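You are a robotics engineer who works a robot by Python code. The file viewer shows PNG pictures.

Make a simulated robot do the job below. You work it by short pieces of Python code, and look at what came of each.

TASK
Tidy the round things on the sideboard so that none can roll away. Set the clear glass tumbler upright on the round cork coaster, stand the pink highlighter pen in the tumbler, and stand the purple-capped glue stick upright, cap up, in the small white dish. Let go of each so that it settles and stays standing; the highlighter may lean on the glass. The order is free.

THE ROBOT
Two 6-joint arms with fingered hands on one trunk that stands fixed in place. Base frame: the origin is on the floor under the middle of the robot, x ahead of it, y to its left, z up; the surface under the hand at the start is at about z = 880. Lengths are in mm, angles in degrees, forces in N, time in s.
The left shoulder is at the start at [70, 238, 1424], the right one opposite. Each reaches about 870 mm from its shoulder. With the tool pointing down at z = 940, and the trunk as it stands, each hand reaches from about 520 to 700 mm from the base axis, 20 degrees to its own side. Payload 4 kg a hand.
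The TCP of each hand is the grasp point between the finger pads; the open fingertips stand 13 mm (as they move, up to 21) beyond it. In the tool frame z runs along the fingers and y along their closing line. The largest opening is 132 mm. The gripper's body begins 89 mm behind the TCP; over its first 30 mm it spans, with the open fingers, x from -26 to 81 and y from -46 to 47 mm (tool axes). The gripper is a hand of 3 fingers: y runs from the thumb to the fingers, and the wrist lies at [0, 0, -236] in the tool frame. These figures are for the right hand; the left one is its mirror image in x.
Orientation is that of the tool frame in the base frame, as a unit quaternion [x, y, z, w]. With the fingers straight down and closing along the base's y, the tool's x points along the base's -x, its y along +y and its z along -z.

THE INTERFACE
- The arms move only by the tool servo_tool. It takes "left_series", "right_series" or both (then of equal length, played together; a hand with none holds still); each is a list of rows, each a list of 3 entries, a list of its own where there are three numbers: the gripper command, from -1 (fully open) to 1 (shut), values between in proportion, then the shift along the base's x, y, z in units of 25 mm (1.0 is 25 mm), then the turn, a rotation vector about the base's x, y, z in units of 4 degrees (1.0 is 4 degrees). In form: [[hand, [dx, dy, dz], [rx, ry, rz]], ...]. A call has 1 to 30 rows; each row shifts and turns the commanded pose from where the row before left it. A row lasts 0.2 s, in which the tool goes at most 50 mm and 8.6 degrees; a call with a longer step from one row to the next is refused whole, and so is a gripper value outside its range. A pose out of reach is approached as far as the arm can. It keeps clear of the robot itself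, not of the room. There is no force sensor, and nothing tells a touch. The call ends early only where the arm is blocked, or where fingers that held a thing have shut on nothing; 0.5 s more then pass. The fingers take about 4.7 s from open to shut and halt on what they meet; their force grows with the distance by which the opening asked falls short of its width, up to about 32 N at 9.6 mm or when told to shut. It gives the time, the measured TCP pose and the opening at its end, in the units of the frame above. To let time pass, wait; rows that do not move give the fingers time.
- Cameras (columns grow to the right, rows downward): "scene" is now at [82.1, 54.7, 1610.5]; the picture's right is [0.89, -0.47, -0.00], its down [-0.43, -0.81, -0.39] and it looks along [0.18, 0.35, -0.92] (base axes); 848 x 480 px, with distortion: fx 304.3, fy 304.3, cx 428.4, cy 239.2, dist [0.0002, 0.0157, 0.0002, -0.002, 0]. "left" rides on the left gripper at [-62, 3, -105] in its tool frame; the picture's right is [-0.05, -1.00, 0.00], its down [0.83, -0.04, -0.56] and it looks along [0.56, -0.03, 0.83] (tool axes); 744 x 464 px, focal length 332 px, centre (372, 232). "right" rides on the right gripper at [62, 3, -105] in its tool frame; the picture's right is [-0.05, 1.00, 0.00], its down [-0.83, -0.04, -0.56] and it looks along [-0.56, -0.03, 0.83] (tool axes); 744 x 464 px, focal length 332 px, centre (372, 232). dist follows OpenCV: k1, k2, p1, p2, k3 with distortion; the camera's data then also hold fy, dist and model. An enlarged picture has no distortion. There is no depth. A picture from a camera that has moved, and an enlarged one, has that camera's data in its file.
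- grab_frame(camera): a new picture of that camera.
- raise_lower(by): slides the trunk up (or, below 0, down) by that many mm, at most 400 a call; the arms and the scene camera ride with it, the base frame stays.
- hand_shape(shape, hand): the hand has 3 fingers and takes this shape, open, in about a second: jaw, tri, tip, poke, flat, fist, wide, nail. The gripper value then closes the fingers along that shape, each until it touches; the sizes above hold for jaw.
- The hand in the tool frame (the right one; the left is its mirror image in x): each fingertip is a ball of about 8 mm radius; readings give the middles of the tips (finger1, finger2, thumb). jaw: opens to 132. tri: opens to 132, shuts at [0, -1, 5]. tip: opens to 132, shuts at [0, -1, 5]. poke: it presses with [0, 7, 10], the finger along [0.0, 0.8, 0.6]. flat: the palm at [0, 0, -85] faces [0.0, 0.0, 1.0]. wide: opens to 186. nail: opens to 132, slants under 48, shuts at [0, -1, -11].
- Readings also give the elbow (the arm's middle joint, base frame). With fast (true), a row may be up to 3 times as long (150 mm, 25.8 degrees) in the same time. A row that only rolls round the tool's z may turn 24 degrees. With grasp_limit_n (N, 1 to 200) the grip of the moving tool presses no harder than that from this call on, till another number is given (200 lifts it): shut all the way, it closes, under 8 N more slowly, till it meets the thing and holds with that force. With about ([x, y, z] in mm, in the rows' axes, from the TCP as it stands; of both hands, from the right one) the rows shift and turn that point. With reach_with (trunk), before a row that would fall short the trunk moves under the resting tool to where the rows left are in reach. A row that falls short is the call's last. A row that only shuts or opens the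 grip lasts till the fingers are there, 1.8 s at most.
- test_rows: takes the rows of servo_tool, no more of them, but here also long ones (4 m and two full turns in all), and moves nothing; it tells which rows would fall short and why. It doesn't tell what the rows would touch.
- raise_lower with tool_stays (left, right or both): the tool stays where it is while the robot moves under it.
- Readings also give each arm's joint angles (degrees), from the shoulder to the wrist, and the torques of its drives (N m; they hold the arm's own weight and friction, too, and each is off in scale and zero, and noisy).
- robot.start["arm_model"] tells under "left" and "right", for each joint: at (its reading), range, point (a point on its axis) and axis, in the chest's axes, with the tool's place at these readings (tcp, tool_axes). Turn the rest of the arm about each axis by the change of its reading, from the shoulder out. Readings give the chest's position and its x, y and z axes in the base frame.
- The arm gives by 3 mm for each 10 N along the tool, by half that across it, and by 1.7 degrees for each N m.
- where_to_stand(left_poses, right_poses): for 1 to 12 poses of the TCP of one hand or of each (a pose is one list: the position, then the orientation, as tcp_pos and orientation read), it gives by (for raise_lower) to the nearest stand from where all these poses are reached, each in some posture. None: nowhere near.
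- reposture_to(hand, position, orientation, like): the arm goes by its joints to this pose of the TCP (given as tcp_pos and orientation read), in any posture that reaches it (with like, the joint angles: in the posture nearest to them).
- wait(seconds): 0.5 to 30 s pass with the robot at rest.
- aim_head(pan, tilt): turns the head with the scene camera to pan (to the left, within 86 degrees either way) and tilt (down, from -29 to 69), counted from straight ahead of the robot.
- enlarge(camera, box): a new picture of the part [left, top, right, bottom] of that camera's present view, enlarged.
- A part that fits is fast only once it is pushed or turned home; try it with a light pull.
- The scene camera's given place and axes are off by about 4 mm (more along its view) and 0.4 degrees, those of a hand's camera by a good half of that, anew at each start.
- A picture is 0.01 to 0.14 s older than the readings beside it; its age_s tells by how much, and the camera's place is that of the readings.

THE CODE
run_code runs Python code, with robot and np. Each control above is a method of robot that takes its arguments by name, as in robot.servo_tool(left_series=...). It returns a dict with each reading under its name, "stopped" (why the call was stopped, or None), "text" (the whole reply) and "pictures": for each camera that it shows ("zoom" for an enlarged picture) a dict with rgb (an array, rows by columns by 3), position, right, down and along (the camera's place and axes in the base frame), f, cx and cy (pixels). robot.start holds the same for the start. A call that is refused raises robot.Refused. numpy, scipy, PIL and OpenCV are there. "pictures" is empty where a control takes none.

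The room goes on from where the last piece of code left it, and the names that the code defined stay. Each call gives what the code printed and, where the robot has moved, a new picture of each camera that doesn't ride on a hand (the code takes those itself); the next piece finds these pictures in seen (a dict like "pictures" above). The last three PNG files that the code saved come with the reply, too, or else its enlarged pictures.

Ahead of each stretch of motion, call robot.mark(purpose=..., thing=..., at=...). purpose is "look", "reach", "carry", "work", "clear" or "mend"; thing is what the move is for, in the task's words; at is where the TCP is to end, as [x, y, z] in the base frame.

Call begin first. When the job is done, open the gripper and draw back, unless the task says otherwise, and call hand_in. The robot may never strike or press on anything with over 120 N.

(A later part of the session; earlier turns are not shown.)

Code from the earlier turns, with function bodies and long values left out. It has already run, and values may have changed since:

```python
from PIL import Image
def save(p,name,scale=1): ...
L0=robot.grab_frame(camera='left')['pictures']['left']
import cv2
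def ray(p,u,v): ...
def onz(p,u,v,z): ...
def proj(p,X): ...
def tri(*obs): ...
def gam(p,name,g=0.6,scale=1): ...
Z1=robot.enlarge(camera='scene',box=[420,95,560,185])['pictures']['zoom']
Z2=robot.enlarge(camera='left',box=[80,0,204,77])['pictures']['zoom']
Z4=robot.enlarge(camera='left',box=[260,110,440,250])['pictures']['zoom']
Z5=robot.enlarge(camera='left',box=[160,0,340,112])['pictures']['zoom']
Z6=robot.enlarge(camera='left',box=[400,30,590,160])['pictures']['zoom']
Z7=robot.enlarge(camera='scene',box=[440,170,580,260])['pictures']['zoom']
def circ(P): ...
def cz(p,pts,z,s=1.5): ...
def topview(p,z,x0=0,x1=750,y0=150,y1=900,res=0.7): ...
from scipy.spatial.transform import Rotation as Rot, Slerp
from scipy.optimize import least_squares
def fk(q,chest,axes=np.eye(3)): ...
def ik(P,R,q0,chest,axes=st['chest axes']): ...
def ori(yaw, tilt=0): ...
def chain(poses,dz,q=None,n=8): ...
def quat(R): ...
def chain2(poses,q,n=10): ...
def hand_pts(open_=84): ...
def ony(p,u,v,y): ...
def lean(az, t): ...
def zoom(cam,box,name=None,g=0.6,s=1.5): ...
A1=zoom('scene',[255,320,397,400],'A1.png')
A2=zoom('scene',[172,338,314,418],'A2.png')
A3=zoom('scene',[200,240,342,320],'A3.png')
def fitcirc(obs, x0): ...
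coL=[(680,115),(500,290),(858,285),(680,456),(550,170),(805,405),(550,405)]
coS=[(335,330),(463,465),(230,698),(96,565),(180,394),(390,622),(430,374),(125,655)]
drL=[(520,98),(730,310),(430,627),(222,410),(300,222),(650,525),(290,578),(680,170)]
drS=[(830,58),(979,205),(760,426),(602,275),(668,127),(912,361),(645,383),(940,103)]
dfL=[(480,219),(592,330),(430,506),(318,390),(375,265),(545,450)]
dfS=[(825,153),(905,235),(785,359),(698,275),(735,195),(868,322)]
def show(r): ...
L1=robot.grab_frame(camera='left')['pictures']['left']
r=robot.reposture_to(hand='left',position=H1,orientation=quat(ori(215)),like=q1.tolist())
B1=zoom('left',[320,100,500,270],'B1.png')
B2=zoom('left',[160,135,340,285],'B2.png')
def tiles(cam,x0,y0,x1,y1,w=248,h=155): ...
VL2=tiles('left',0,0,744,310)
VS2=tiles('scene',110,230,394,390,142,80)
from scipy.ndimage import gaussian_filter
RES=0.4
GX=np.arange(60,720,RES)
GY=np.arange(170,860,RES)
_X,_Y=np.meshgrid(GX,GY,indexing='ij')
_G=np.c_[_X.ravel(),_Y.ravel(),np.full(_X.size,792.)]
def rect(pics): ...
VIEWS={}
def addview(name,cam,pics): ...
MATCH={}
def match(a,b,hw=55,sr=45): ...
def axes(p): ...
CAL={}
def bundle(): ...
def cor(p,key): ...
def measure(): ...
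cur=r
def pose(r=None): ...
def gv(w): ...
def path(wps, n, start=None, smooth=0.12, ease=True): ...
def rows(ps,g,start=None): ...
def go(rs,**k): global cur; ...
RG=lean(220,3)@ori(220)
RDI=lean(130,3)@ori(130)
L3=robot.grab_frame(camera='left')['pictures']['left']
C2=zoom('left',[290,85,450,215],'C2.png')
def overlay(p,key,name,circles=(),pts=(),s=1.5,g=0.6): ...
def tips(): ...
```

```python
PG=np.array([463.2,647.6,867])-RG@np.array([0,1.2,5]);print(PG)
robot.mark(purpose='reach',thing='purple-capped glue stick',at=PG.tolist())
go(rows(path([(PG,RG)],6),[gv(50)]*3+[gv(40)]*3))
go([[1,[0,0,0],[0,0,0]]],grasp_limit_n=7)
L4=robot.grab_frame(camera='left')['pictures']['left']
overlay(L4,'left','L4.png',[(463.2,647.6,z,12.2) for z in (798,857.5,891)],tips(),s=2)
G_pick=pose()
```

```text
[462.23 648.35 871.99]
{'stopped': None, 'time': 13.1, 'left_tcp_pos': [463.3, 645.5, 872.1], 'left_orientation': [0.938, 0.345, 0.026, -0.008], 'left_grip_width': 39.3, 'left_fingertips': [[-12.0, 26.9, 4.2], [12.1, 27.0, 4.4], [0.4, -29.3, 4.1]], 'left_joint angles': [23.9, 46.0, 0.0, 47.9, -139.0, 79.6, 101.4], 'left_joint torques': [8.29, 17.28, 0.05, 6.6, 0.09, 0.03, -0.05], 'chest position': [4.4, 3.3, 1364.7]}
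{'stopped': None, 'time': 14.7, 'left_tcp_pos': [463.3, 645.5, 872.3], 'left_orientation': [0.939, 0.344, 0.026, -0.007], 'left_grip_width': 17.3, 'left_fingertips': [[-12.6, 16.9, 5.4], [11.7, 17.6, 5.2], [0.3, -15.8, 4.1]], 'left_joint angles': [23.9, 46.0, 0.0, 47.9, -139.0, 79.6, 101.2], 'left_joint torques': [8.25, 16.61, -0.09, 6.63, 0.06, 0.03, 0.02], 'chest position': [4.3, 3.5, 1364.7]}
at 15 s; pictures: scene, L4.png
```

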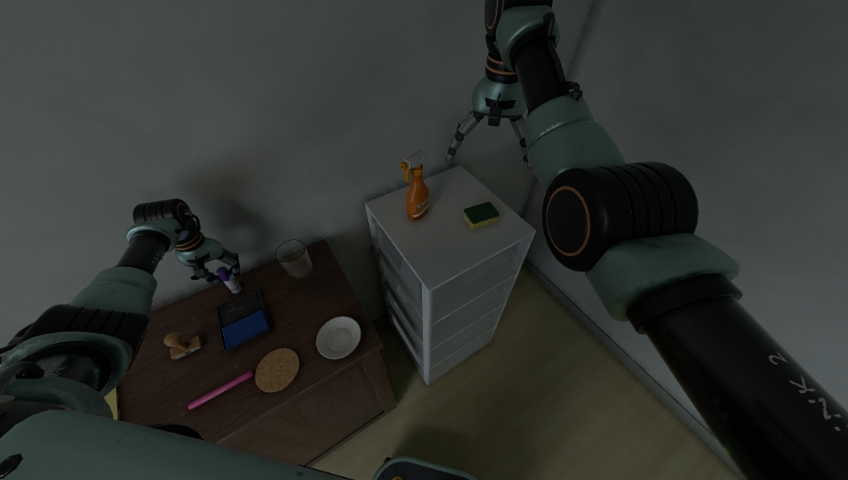

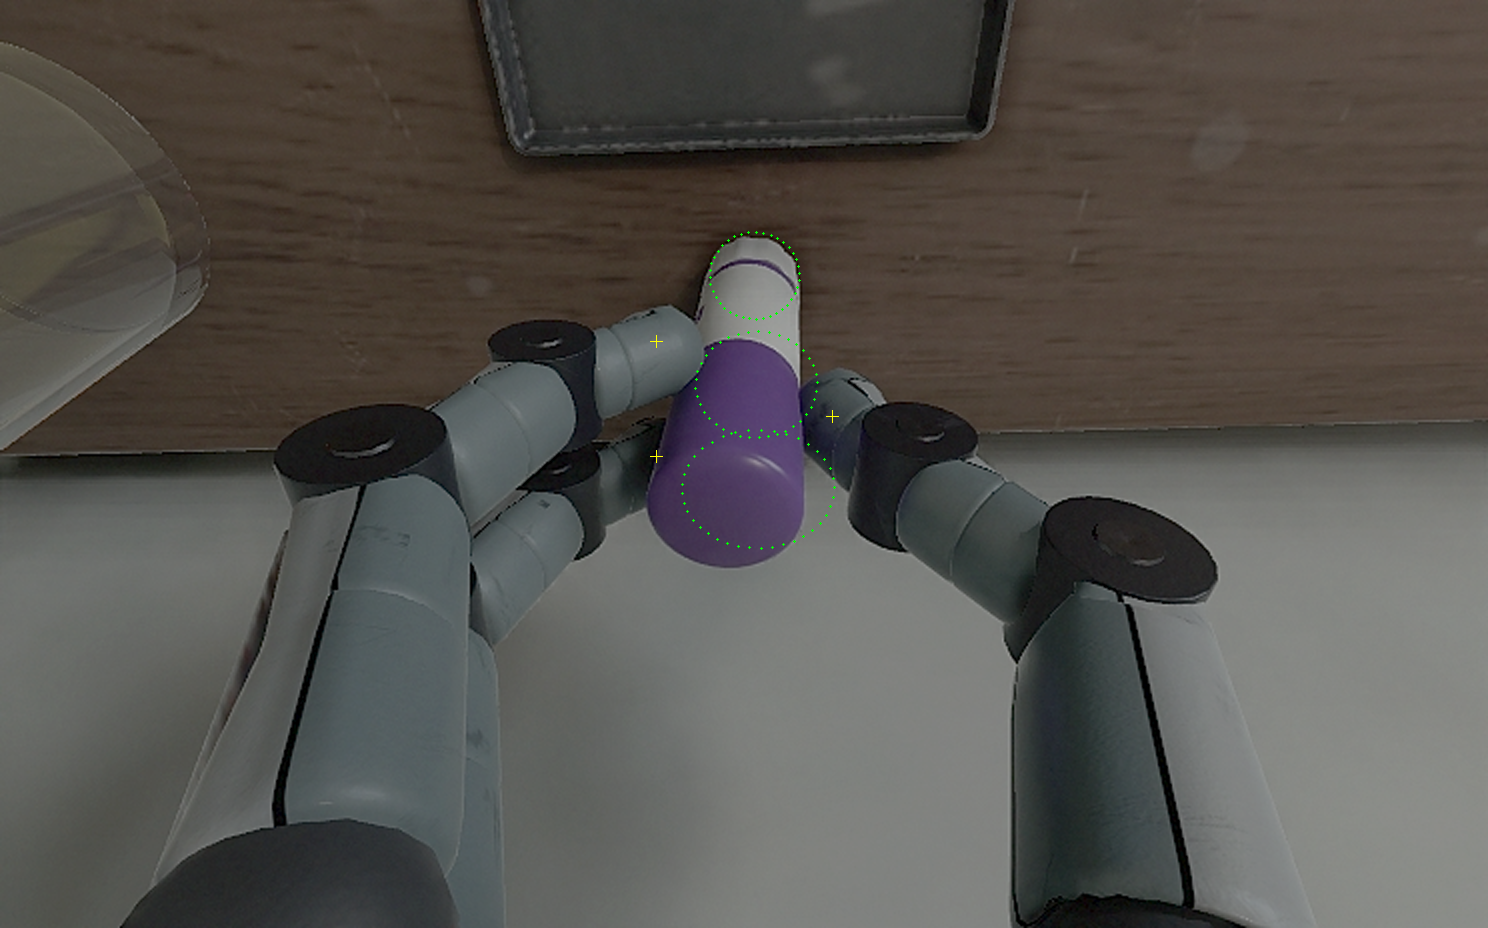

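```python
CMD=np.array([461.8,647.35,871.3])
_go=go
def go(rs,**k):
    global CMD
    p0=pose()[0];d=25*np.sum([x[1] for x in rs],0);_go(rs,**k);CMD=CMD+d
    print('  err vs summed command',pose()[0]-CMD,' vs measured+shift',pose()[0]-p0-d)
robot.mark(purpose='carry',thing='purple-capped glue stick',at=[387,298,880])
go(rows(path([([461,642,918],RG),([389,310,920],RDI),([387,298,893],RDI)],18,smooth=0.08),1))
L5=robot.grab_frame(camera='left')['pictures']['left']
overlay(L5,'left','L5.png',[(387.1,297.7,806.2,30.6),(387.1,297.7,822.5,54.8)],tips(),s=2)
D1=zoom('scene',[260,285,402,365],'D1.png')
D2=zoom('left',[290,100,450,300],'D2.png')
```

```text
{'stopped': None, 'time': 19.3, 'left_tcp_pos': [384.2, 299.9, 894.8], 'left_orientation': [0.906, -0.422, 0.023, 0.013], 'left_grip_width': 17.3, 'left_fingertips': [[-12.6, 16.9, 5.4], [11.7, 17.6, 5.2], [0.3, -15.8, 4.1]], 'left_joint angles': [-6.3, 19.7, 0.0, 115.8, -157.2, 105.7, 49.6], 'left_joint torques': [4.97, 6.43, -0.07, 7.89, 0.1, -0.05, -0.02], 'chest position': [3.2, -0.3, 1364.3]}
  err vs summed command [-1.3   0.05  2.8 ]  vs measured+shift [-2.8  1.9  1.8]
at 19 s; pictures: scene, L5.png, D1.png, D2.png
```

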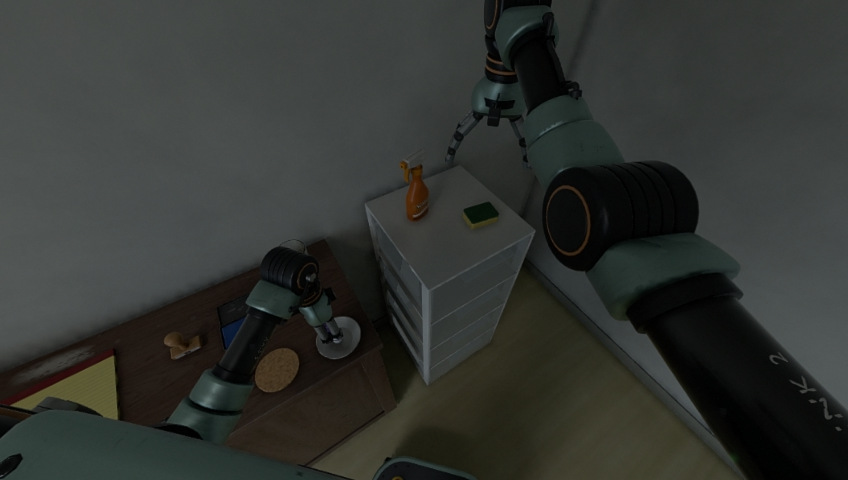

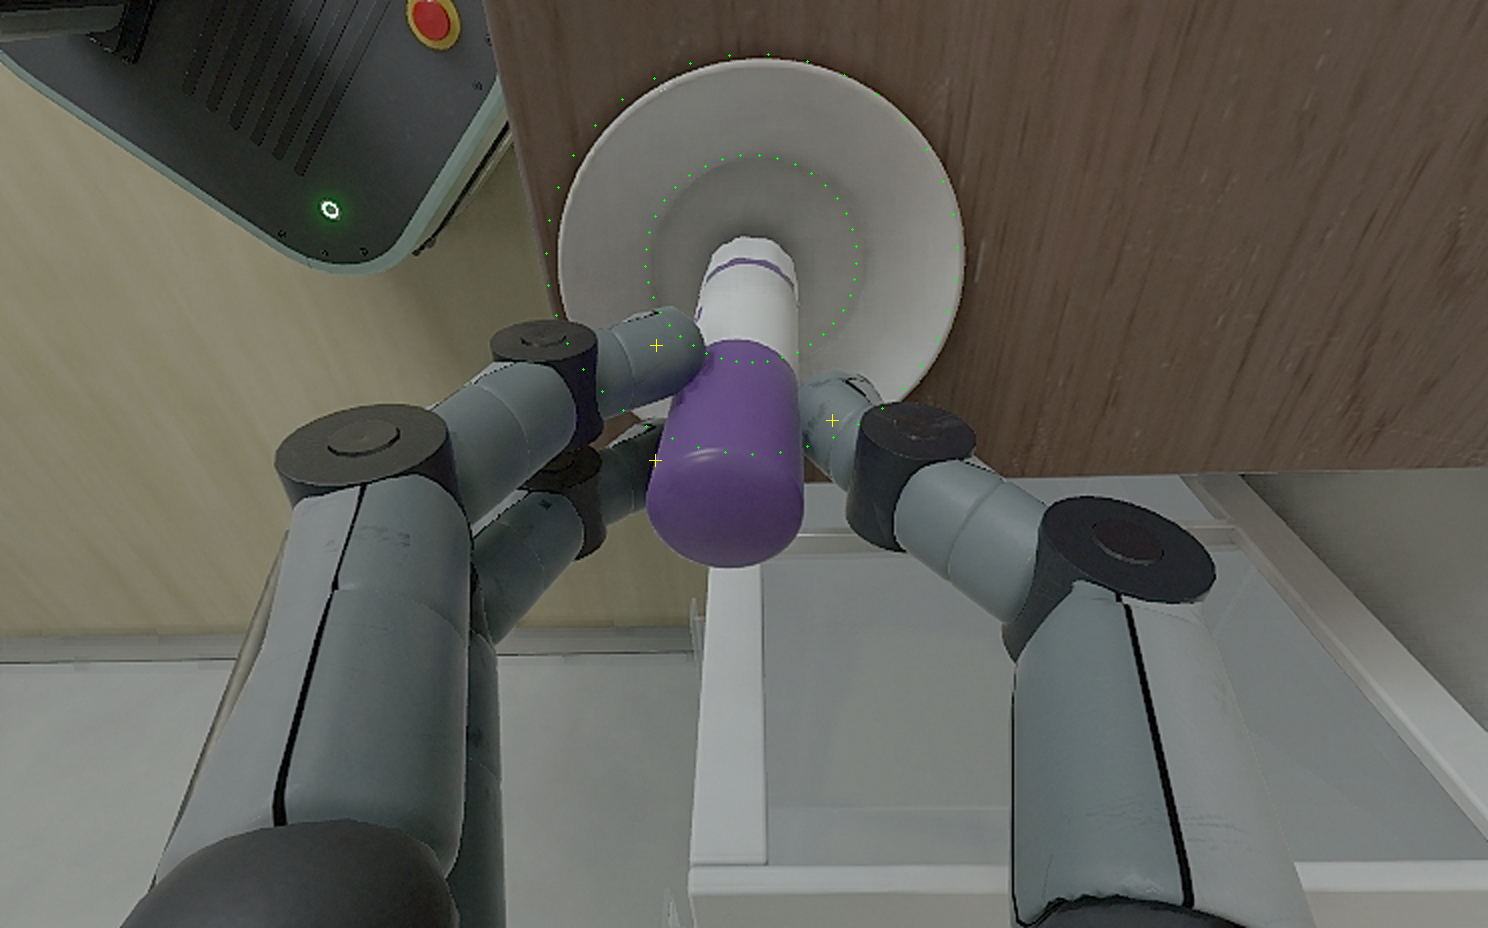

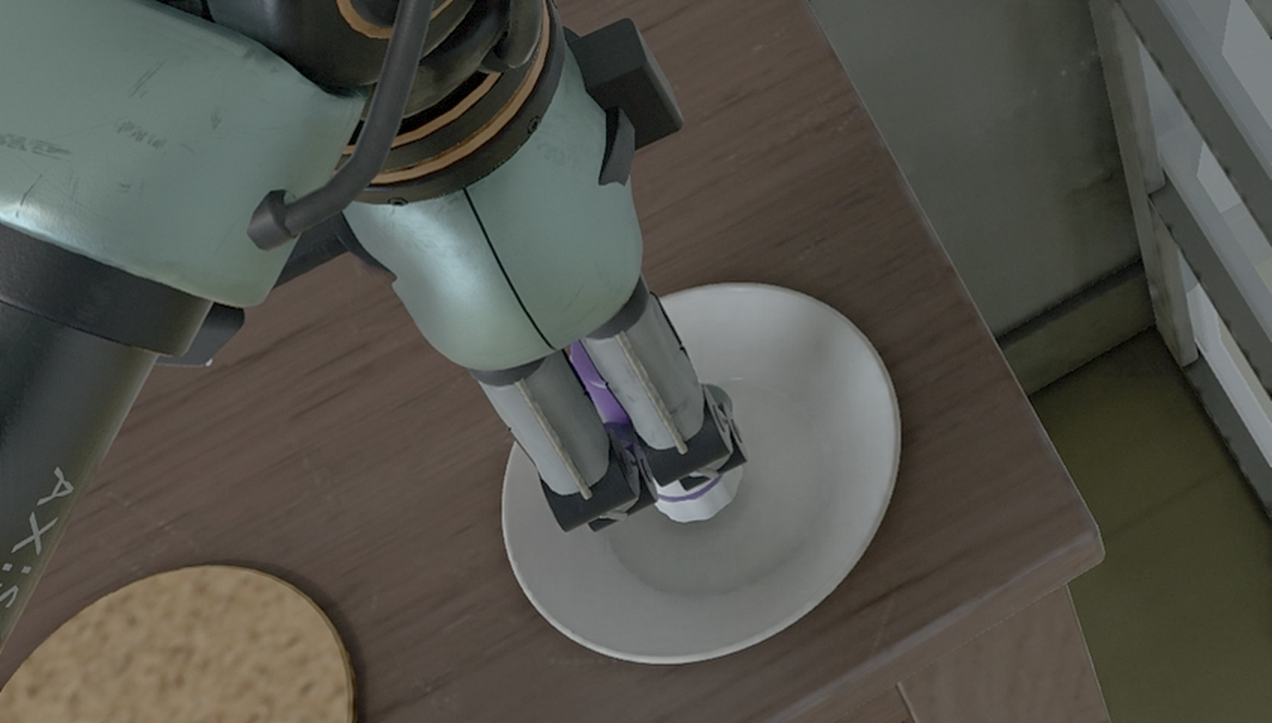

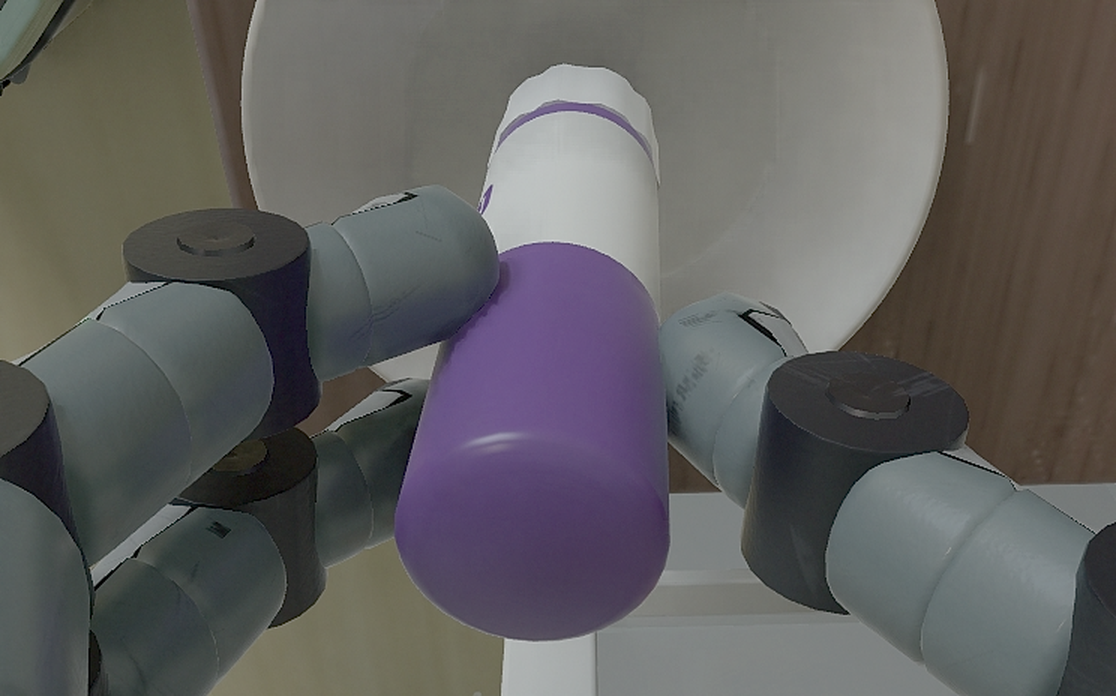

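```python
addview('L4','left',[L4]);addview('L5','left',tiles('left',248,0,744,310));addview('S5','scene',[D1]);bundle();measure()
def ringres(p,pts,s,C,ax,r_):
    o=[]
    for u,v in pts:
        c,d=ray(p,u/s,v/s);X=c+d*((C-c)@ax)/(d@ax);o.append(np.linalg.norm(X-C)-r_)
    return o
def sideres(p,pts,s,C,ax,r_):
    o=[]
    for u,v in pts:
        c,d=ray(p,u/s,v/s);n=np.cross(d,ax);o.append(abs((c-C)@n)/np.linalg.norm(n)-r_)
    return o
c2=cor(C2,'L3');up=np.array([0,0,1.])
def f(x):
    B=np.r_[x[:2],CAL['z']]
    return ringres(c2,[(540,58),(590,62),(495,74),(635,96),(470,107)],1.5,B,up,x[5])+ringres(c2,[(555,226),(490,245),(445,285),(620,246),(660,290)],1.5,B+x[2]*up,up,x[4])+ringres(c2,[(550,652),(450,620),(650,615),(402,555),(694,560)],1.5,B+x[3]*up,up,x[4])+sideres(c2,[(440,240),(412,410),(665,240),(690,410)],1.5,B,up,x[4])
s=least_squares(f,[463,648,59,92,12.3,12.3]);gm=s.x;print(gm,s.fun.std())
d2=cor(D2,'L5');p,R=pose()
def f(x):
    B=x[:3];ax=np.r_[x[3:5],1];ax/=np.linalg.norm(ax)
    return ringres(d2,[(565,64),(608,68),(530,79),(645,97),(510,98)],1.5,B,ax,gm[5])+ringres(d2,[(555,242),(502,253),(610,257),(645,290)],1.5,B+gm[2]*ax,ax,gm[4])+ringres(d2,[(535,641),(450,614),(625,610),(400,555),(665,560)],1.5,B+gm[3]*ax,ax,gm[4])+sideres(d2,[(485,185),(426,400),(659,240),(666,410)],1.5,B,ax,gm[4])
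s=least_squares(f,[387,298,820,0,0]);print(s.x,s.fun.std());ax=np.r_[s.x[3:5],1];ax/=np.linalg.norm(ax)
gB=R.T@(s.x[:3]-p);gA=R.T@ax;print('bottom in tool',gB,'axis in tool',np.degrees(gA[:2]),'world tilt',np.degrees(ax[:2]))
dr5=[(760,58),(558,255),(965,255),(612,125),(905,113),(920,383),(565,312)]
print('dish rim',fitcirc([(cor(Z6,'L0'),drL,1.5),(cor(A1,'S1'),drS,1.5),(cor(L5,'L5'),dr5,2)],[385,291,812,56]),cz(cor(L5,'L5'),dr5,CAL['z']+24.5,2))
D3=zoom('left',[270,20,490,210]);a=np.asarray(D3['rgb']).astype(float).mean(2);a=gaussian_filter(a,1.5)
Image.fromarray(np.clip(128+(a-gaussian_filter(a,15))*18,0,255).astype(np.uint8)).resize((1116,696)).save('D3.png')
```

```text
L0 L4 8 [-0.66  4.3 ]
L0 L5 2 [6.04 6.71]
L0 S5 4 [-3.53 11.85]
L1 L4 8 [-0.9   2.46]
L1 L5 2 [5.8  5.38]
L1 S5 4 [-3.37 10.19]
L2 L4 11 [ 0.31 -0.93]
L2 L5 8 [6.81 5.24]
S0 L4 4 [4.22 2.82]
S0 L5 12 [9.9  8.31]
S0 S5 3 [-1.89 10.89]
S1 L4 5 [ 6.12 -8.7 ]
S1 L5 8 [12.33 -2.6 ]
S1 S5 7 [0.76 0.37]
S2 L4 11 [ 0.87 -8.28]
S2 L5 14 [11.98 -2.99]
S2 S5 9 [0.08 0.15]
L3 L4 11 [0.16 1.82]
L5 S5 2 [-11.56   4.41]
z 799.5 +- 1.7 left [-1.79  1.03 -0.46  0.04 -0.08  0.03] [0.29 1.   1.33 0.07 0.06 0.07] scene [ 2.28  0.28  6.35  0.45  0.02 -0.42] rms 0.23585712835277794
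coaster (array([289.05, 415.7 , 804.96,  49.57]), np.float64(0.2840220010659502))
dish rim (array([387.73, 298.06, 824.06,  54.67]), np.float64(0.48557778841489013))
dish floor (array([387.87, 298.39, 807.86,  30.51]), np.float64(0.37917196894461813))
pen cap end (array([268.31, 467.22, 806.01]), [0.1282485450734159, 0.12824854507324185])
glue top (array([464.1 , 648.3 , 893.24]), [0.2823573984654561, 0.26550210438365063, 0.4440779537870141])
glue cap lower edge (array([463.56, 647.57, 858.65,  12.23]), np.float64(0.08232485201801114))
glass rim (array([567.96, 504.43, 891.35,  38.97]), np.float64(0.3470429072743384))
glass base (array([568.97, 504.5 ]), np.float64(34.839354837742384), np.float64(0.18342499456085334))
glass floor (array([568.97, 504.54, 808.65,  32.5 ]), np.float64(0.8166110503620806))
[463.41 647.26  60.38  94.62  12.38  12.23] 0.13902821046899386
[384.61 299.17 822.29  -0.04  -0.03] 0.18567203705462684
bottom in tool [-2.99 -0.14 72.45] axis in tool [3.15 3.01] world tilt [-2.04 -1.89]
dish rim (array([388.03, 298.32, 823.85,  54.63]), np.float64(0.5611487750860503)) (array([388.31, 298.95]), np.float64(54.38656218312267), np.float64(0.21481861562291113))
at 19 s; pictures: D3.png
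```

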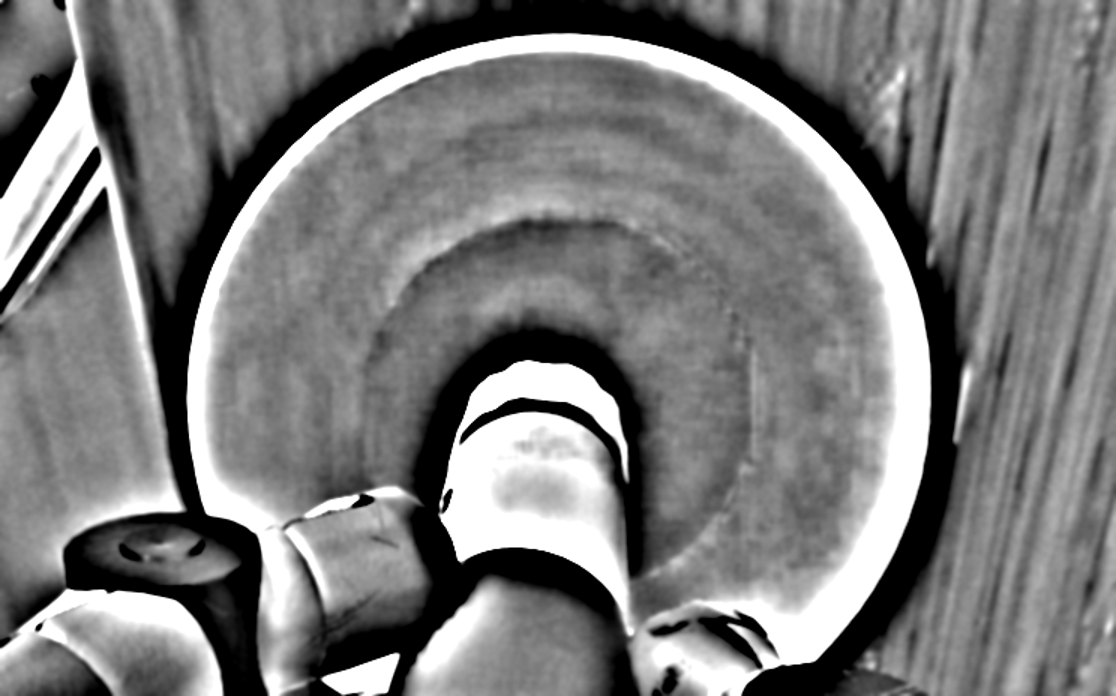

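```python
Rfix=Rot.from_rotvec(np.cross(ax,up)).as_matrix()@R
PT=np.array([388,299,806.6])-Rfix@gB;print(PT)
robot.mark(purpose='carry',thing='purple-capped glue stick',at=PT.tolist())
go(rows(path([(PT+[0,0,5],Rfix),(PT,Rfix)],6),1))
D4=zoom('left',[290,100,450,300],'D4.png')
def shift(pa,pb,box,s=1.5,sr=14):
    x0,y0,x1,y1=[int(b/s) for b in box];A=np.asarray(pa['rgb']).astype(np.float32);B=np.asarray(pb['rgb']).astype(np.float32)
    c=cv2.matchTemplate(B[y0-sr:y1+sr,x0-sr:x1+sr],A[y0:y1,x0:x1],cv2.TM_CCOEFF_NORMED);u,v=np.unravel_index(c.argmax(),c.shape)
    if min(u,v)<1 or max(u,v)>2*sr-1: return 'large'
    du=.5*(c[u-1,v]-c[u+1,v])/(c[u-1,v]-2*c[u,v]+c[u+1,v]);dv=.5*(c[u,v-1]-c[u,v+1])/(c[u,v-1]-2*c[u,v]+c[u,v+1])
    return np.array([v+dv-sr,u+du-sr,c[u,v]])
print('foot',shift(D2,D4,(485,50,670,170)),'cap',shift(D2,D4,(505,225,660,320)),'knuckle',shift(D2,D4,(780,355,960,470)),'f',D4['f'])
p,R=pose();print('foot',p+R@gB,'tilt',np.degrees((R@gA)[:2]))
D5=zoom('scene',[260,285,402,365],'D5.png')
```

```text
[390.17 302.13 879.01]
{'stopped': None, 'time': 20.8, 'left_tcp_pos': [391.2, 301.6, 879.1], 'left_orientation': [0.906, -0.421, 0.016, 0.031], 'left_grip_width': 18.3, 'left_fingertips': [[-12.6, 16.9, 5.4], [11.7, 17.6, 5.2], [0.3, -15.8, 4.1]], 'left_joint angles': [-4.1, 19.6, 0.0, 110.4, -155.6, 104.1, 48.1], 'left_joint torques': [3.96, 4.98, 0.08, 5.92, -0.05, -0.02, -0.04], 'chest position': [3.5, 1.0, 1365.0]}
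  err vs summed command [-0.27 -0.48  2.89]  vs measured+shift [ 1.03 -0.53  0.09]
foot [-0.84  2.17  0.92] cap [-0.16  2.13  0.99] knuckle [0.3  0.31 0.95] f 770.7
foot [389.59 298.92 806.66] tilt [-0.44 -0.36]
at 21 s; pictures: scene, D4.png, D5.png
```

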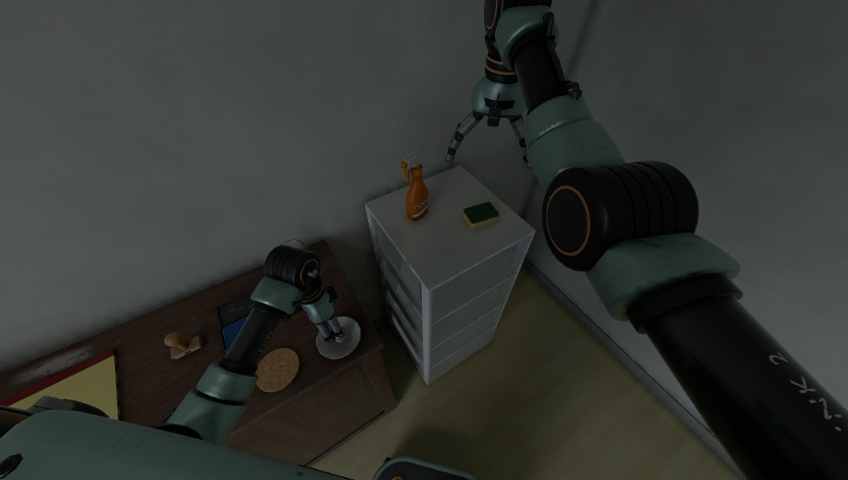

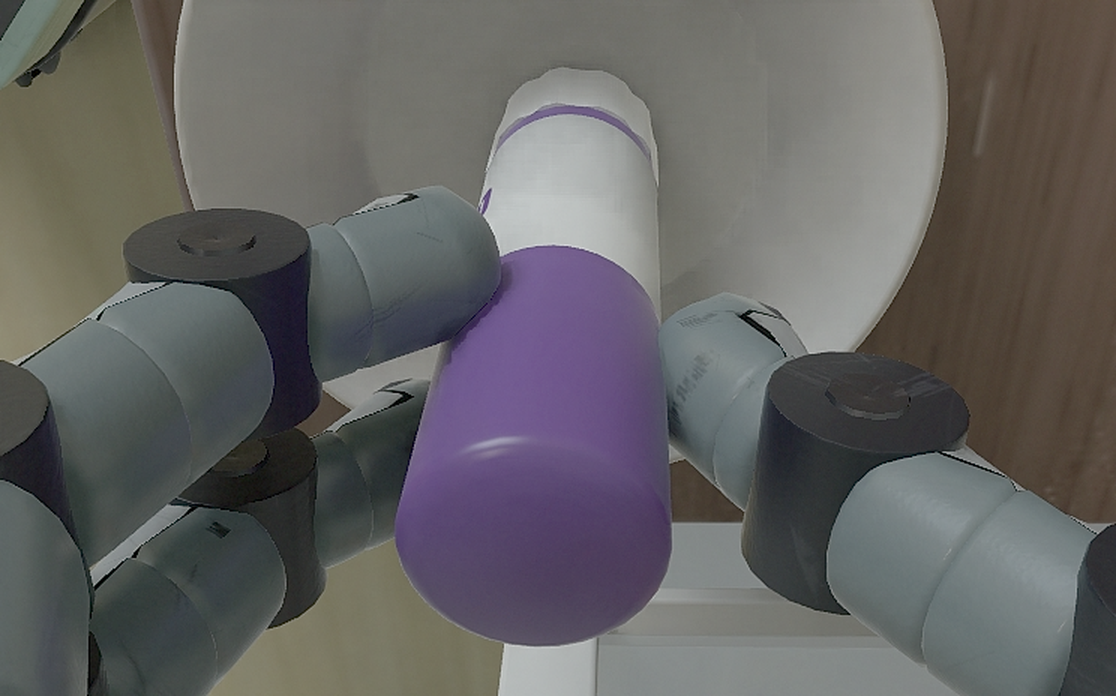

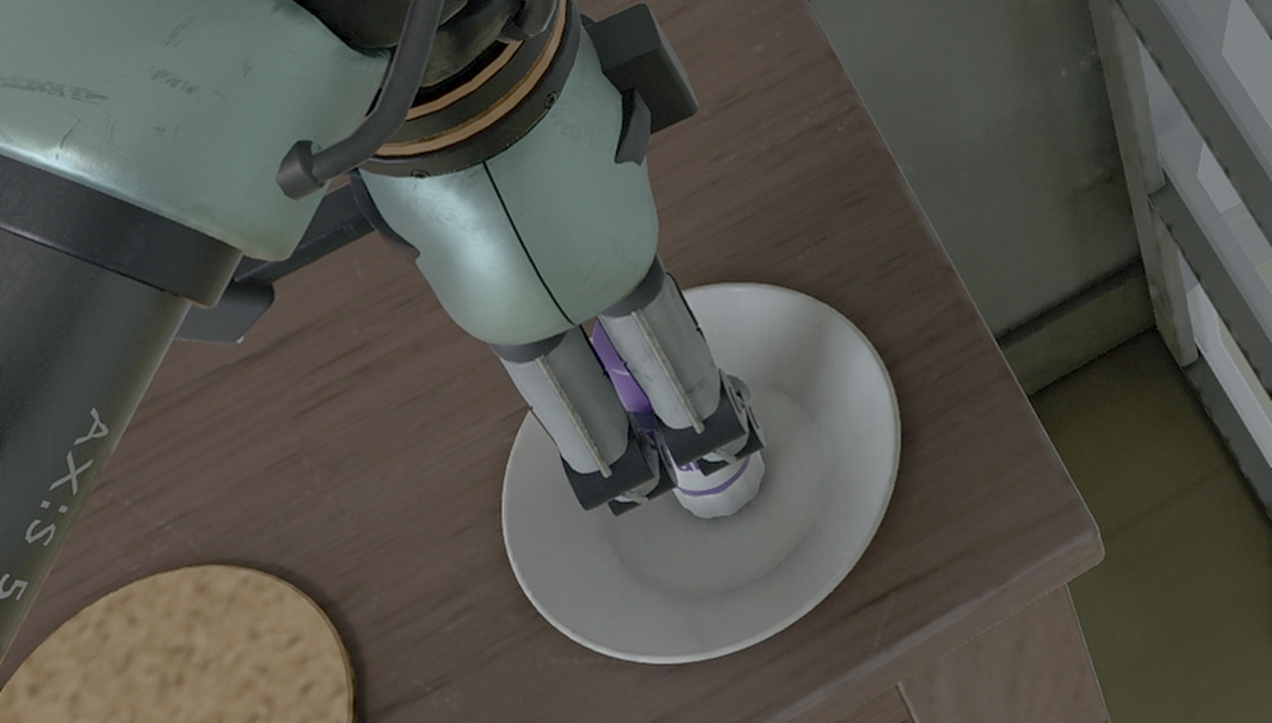

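```python
robot.mark(purpose='clear',thing='purple-capped glue stick',at=[392,306,930])
go([[gv(50),[0,0,0],[0,0,0]]])
RT=ori(175)
ps=path([([390,303,932],lean(150,6)@ori(133)),([480,410,935],lean(170,3)@ori(155)),([568,504,925],RT)],17,smooth=0.07)
print(np.array([x[0] for x in ps]))
robot.mark(purpose='reach',thing='clear glass tumbler',at=[569,504.5,872])
go(rows(ps,gv(104)))
L6=robot.grab_frame(camera='left')['pictures']['left']
overlay(L6,'left','L6.png',[(569,504.5,799.5,34.9),(568.5,504.5,891,39)],tips(),s=2)
E1=zoom('scene',[200,220,400,370],'E1.png')
```

```text
{'stopped': None, 'time': 22.1, 'left_tcp_pos': [392.5, 301.6, 877.5], 'left_orientation': [0.906, -0.421, 0.016, 0.031], 'left_grip_width': 49.4, 'left_fingertips': [[-12.4, 31.9, 4.9], [12.2, 32.6, 4.8], [-0.2, -33.6, 3.8]], 'left_joint angles': [-4.2, 19.5, 0.0, 110.2, -155.8, 104.0, 48.0], 'left_joint torques': [5.18, 5.67, 0.0, 7.97, 0.07, -0.01, -0.03], 'chest position': [3.8, 2.8, 1363.4]}
  err vs summed command [ 1.03 -0.48  1.29]  vs measured+shift [ 1.3  0.  -1.6]
[[392.17 301.78 884.68]
 [391.51 302.15 899.04]
 [390.53 302.71 920.58]
 [396.56 310.8  932.16]
 [410.41 327.26 932.68]
 [424.29 343.77 933.14]
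 [438.17 360.27 933.61]
 [452.06 376.78 934.07]
 [465.94 393.28 934.53]
 [479.93 409.68 934.72]
 [494.51 425.5  933.35]
 [509.21 441.2  931.68]
 [523.9  456.9  930.01]
 [538.6  472.6  928.34]
 [553.3  488.3  926.67]
 [563.1  498.77 925.56]
 [568.   504.   925.  ]]
{'stopped': None, 'time': 26.5, 'left_tcp_pos': [566.9, 502.6, 924.1], 'left_orientation': [0.999, -0.047, -0.001, 0.002], 'left_grip_width': 103.5, 'left_fingertips': [[-12.3, 60.4, 5.4], [11.7, 59.6, 5.5], [-0.5, -61.1, 4.2]], 'left_joint angles': [38.0, 29.7, 0.0, 53.5, -156.8, 95.0, 67.4], 'left_joint torques': [11.76, 10.43, 0.07, 8.02, 0.08, 0.07, 0.01], 'chest position': [4.8, 0.7, 1364.4]}
  err vs summed command [-0.07 -1.88  0.39]  vs measured+shift [-1.1 -1.4 -0.9]
at 26 s; pictures: scene, L6.png, E1.png
```

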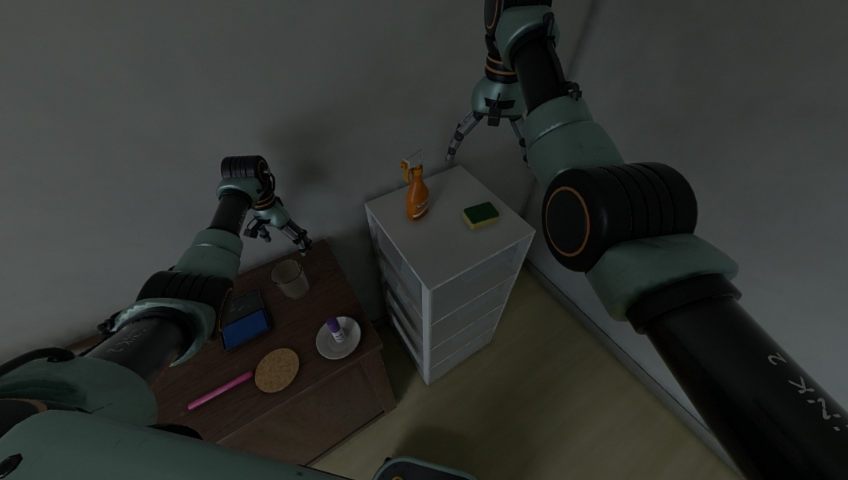

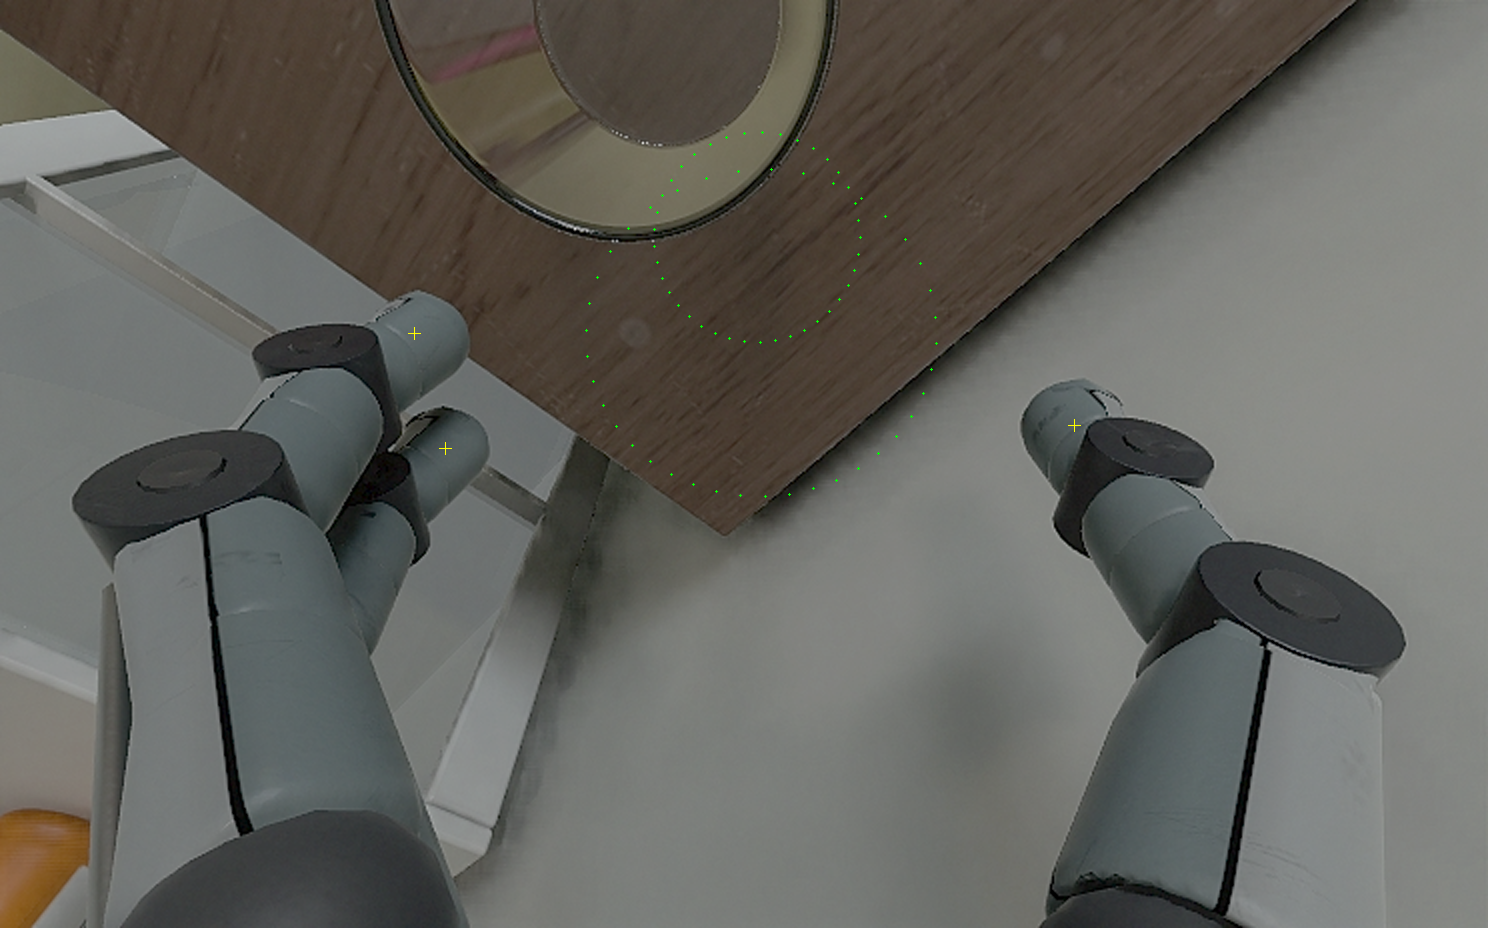

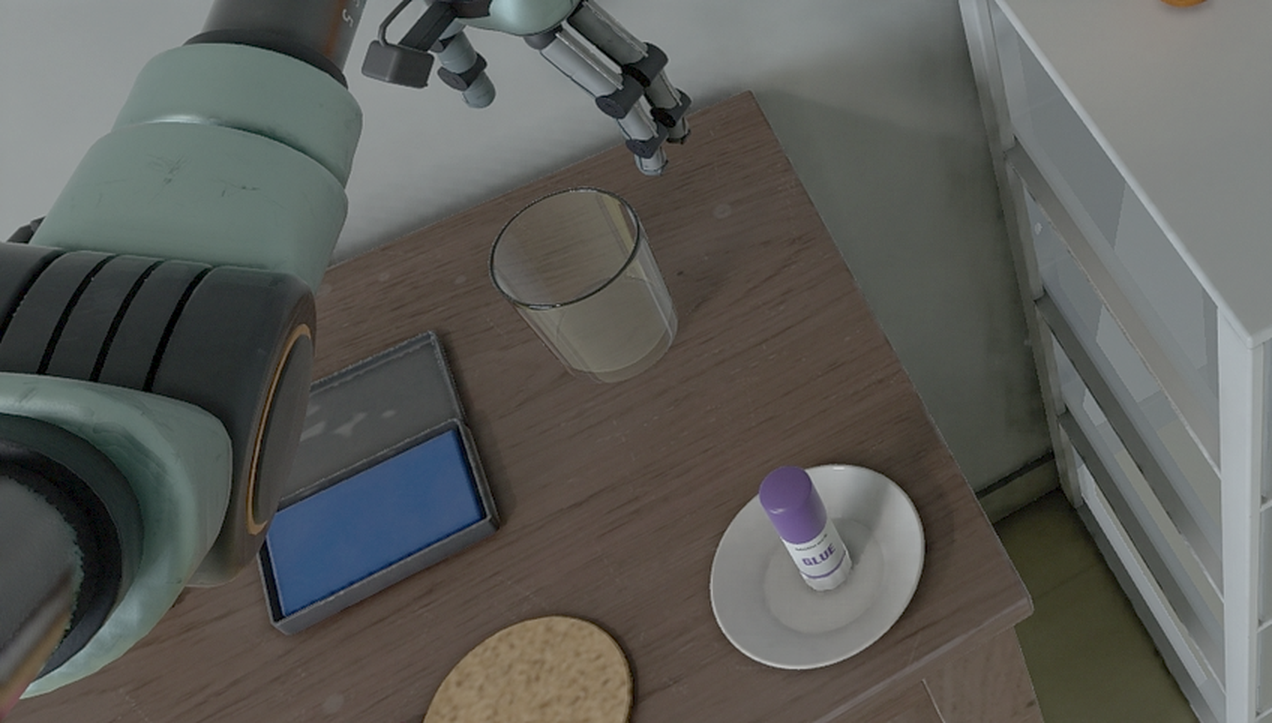

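```python
addview('L6','left',tiles('left',0,0,744,310));addview('S6','scene',[E1]);bundle();measure()
rimL=[(382,5),(415,105),(480,186),(560,229),(630,238),(720,212),(790,148),(825,70),(836,5)]
rimS=[(585,189),(639,230),(605,287),(545,308),(492,265),(525,209)]
print('rim',fitcirc([(cor(L6,'L6'),rimL,2),(cor(E1,'S6'),rimS,1.5)],[500,475,891,39]))
print('rim hand only',cz(cor(L6,'L6'),rimL,CAL['z']+91.8,2))
print('base',cz(cor(E1,'S6'),[(575,371),(610,382),(655,363),(678,325)],CAL['z']))
E2=zoom('scene',[170,230,400,420])
overlay(E2,'S6','E2.png',[(289,415.7,805,49.6),(388,298.3,824,54.6),(389.6,299,902,12.3),(389.6,299,808,12.3)],[[268.3,467.2,806]])
E3=robot.grab_frame(camera='left')['pictures']['left'];print('diff',np.abs(gaussian_filter(E3['rgb'].mean(2)-L6['rgb'].mean(2),1.5)).max())
```

```text
L0 S6 16 [-3.87 10.97]
L1 S6 17 [-3.71  9.36]
L2 L6 6 [-1.37 -0.04]
L2 S6 17 [-4.31  7.99]
S0 L6 8 [1.9  3.86]
S0 S6 20 [-1.89 11.02]
S1 L6 5 [ 5.89 -6.15]
S1 S6 39 [0.85 0.07]
S2 L6 8 [ 4.11 -7.19]
S2 S6 44 [-0.07 -0.16]
L3 L6 1 [-0.95  2.65]
L3 S6 1 [-2.43  9.23]
L4 L6 3 [-3.22  3.31]
L5 L6 4 [-8.28 -5.67]
L5 S6 14 [-11.47   3.16]
S5 L6 1 [ 3.68 -9.5 ]
S5 S6 10 [-0.06 -0.44]
L6 S6 8 [-4.43  7.16]
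z 799.7 +- 1.7 left [-1.73  1.16 -0.63  0.03 -0.09  0.05] [0.28 0.97 1.3  0.07 0.06 0.06] scene [ 2.15  0.22  6.31  0.44  0.03 -0.4 ] rms 0.2332338926344096
coaster (array([289.01, 415.69, 805.21,  49.56]), np.float64(0.28535130720330537))
dish rim (array([387.62, 298.02, 824.29,  54.66]), np.float64(0.48404491168005903))
dish floor (array([387.76, 298.36, 808.1 ,  30.51]), np.float64(0.3783332171554413))
pen cap end (array([268.29, 467.2 , 806.26]), [0.1321282826461837, 0.13212828264615464])
glue top (array([464.13, 648.22, 893.41]), [0.2833293028755816, 0.2776285581467569, 0.4415216530538315])
glue cap lower edge (array([463.58, 647.49, 858.82,  12.23]), np.float64(0.0796163333038599))
glass rim (array([567.94, 504.32, 891.49,  38.97]), np.float64(0.34803464627257485))
glass base (array([568.9 , 504.37]), np.float64(34.834716517875734), np.float64(0.1831549988302319))
glass floor (array([568.92, 504.42, 808.83,  32.5 ]), np.float64(0.8173495307952154))
rim (array([502.92, 480.39, 890.95,  39.22]), np.float64(0.4682960466532332))
rim hand only (array([502.95, 480.48]), np.float64(39.085484302573455), np.float64(0.525166647451749))
base (array([502.89, 479.01]), np.float64(32.83384880062937), np.float64(0.20516033317192592))
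diff 5.339428353348314
at 26 s; pictures: E2.png
```

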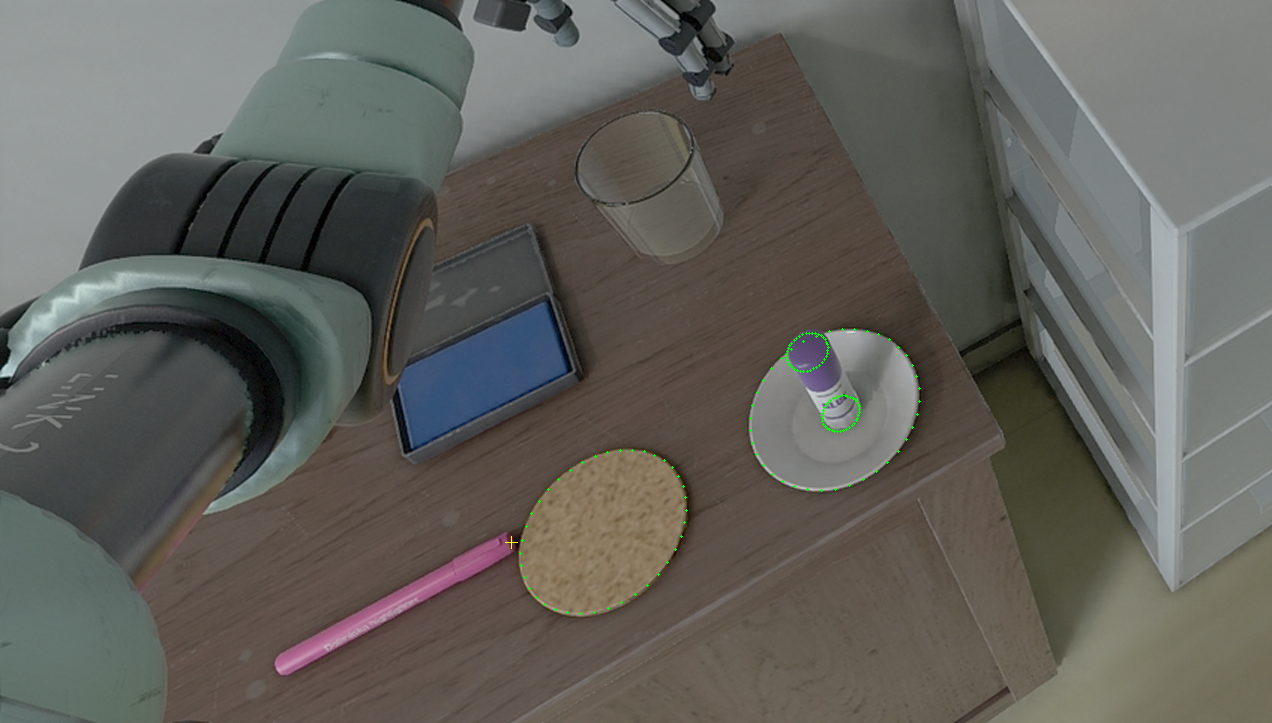

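```python
robot.mark(purpose='reach',thing='clear glass tumbler',at=[503,480.5,872])
RT=ori(170)
go(rows(path([([503,481,912],RT)],7,start=(CMD+[0,0,1],pose()[1])),gv(104),start=(CMD+[0,0,1],pose()[1])))
L7=robot.grab_frame(camera='left')['pictures']['left']
overlay(L7,'left','L7.png',[(503,480.4,799.7,34.9),(503,480.4,891.3,39)],tips(),s=2)
```

```text
{'stopped': None, 'time': 28.2, 'left_tcp_pos': [503.9, 479.4, 912.1], 'left_orientation': [0.997, -0.083, -0.002, 0.001], 'left_grip_width': 103.5, 'left_fingertips': [[-12.3, 60.4, 5.4], [11.7, 59.6, 5.5], [-0.5, -61.1, 4.2]], 'left_joint angles': [20.4, 34.6, 0.0, 76.4, -147.5, 99.0, 72.7], 'left_joint torques': [9.38, 12.11, -0.09, 7.06, 0.08, 0.06, -0.02], 'chest position': [4.4, 0.7, 1364.4]}
  err vs summed command [ 0.9 -1.6  1.1]  vs measured+shift [0.97 0.28 0.71]
at 28 s; pictures: scene, L7.png
```

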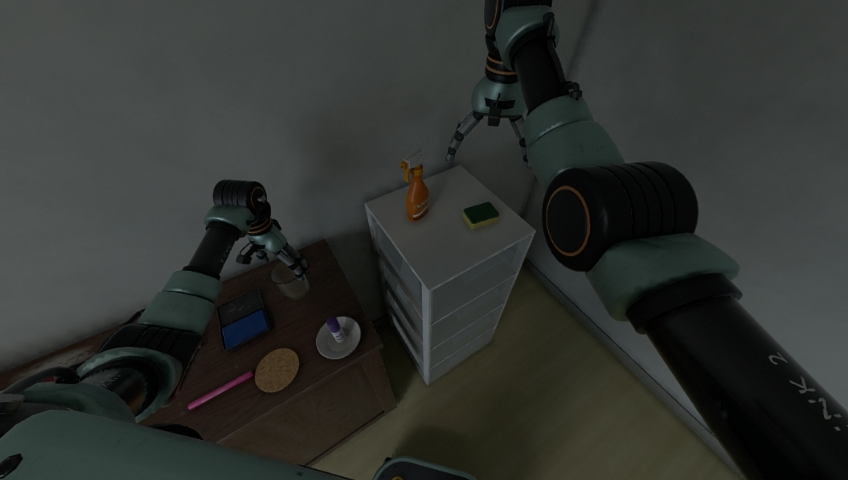

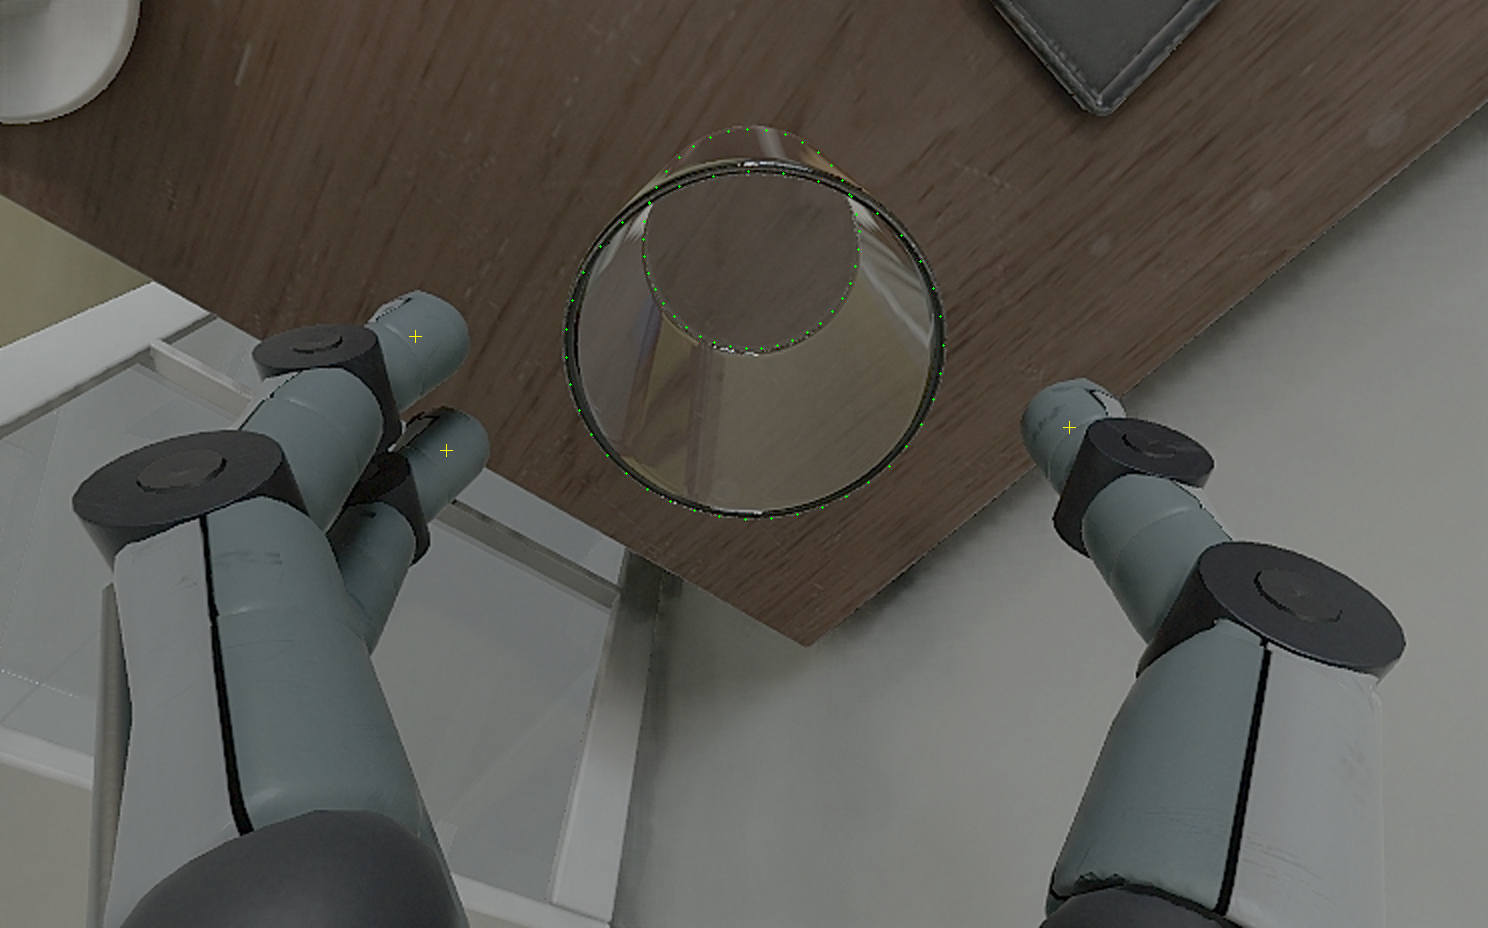

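```python
robot.mark(purpose='reach',thing='clear glass tumbler',at=[502.7,480.6,872])
go(rows(path([([502.6,480.8,872],RT)],5),[gv(104)]*3+[gv(96)]*2))
go([[1,[0,0,0],[0,0,0]]],grasp_limit_n=12)
T_pick=pose()
L8=robot.grab_frame(camera='left')['pictures']['left']
overlay(L8,'left','L8.png',[(502.7,480.4,799.7,34.9),(502.7,480.4,891.3,39)],tips(),s=2)
```

```text
{'stopped': None, 'time': 29.7, 'left_tcp_pos': [500.9, 481.9, 872.6], 'left_orientation': [0.996, -0.088, 0.002, -0.001], 'left_grip_width': 97.2, 'left_fingertips': [[-11.9, 57.2, 6.4], [12.0, 55.3, 4.7], [-0.2, -56.6, 3.9]], 'left_joint angles': [19.3, 32.4, 0.0, 71.4, -149.6, 92.9, 70.1], 'left_joint torques': [8.92, 11.77, 0.15, 7.69, 0.02, -0.01, 0.03], 'chest position': [4.3, 0.7, 1364.4]}
  err vs summed command [-0.8 -0.5  1.7]  vs measured+shift [-1.7  1.1  0.6]
{'stopped': None, 'time': 32.3, 'left_tcp_pos': [502.2, 481.2, 872.3], 'left_orientation': [0.996, -0.088, 0.002, 0.0], 'left_grip_width': 69.7, 'left_fingertips': [[-11.7, 39.8, 4.4], [11.6, 42.2, 4.5], [-0.6, -44.8, 4.0]], 'left_joint angles': [19.6, 32.3, 0.0, 70.8, -149.7, 92.8, 69.9], 'left_joint torques': [10.51, 11.01, -0.08, 7.57, -0.06, -0.12, -0.03], 'chest position': [4.3, 0.9, 1364.4]}
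  err vs summed command [ 0.5 -1.2  1.4]  vs measured+shift [ 1.3 -0.7 -0.3]
at 32 s; pictures: scene, L8.png
```

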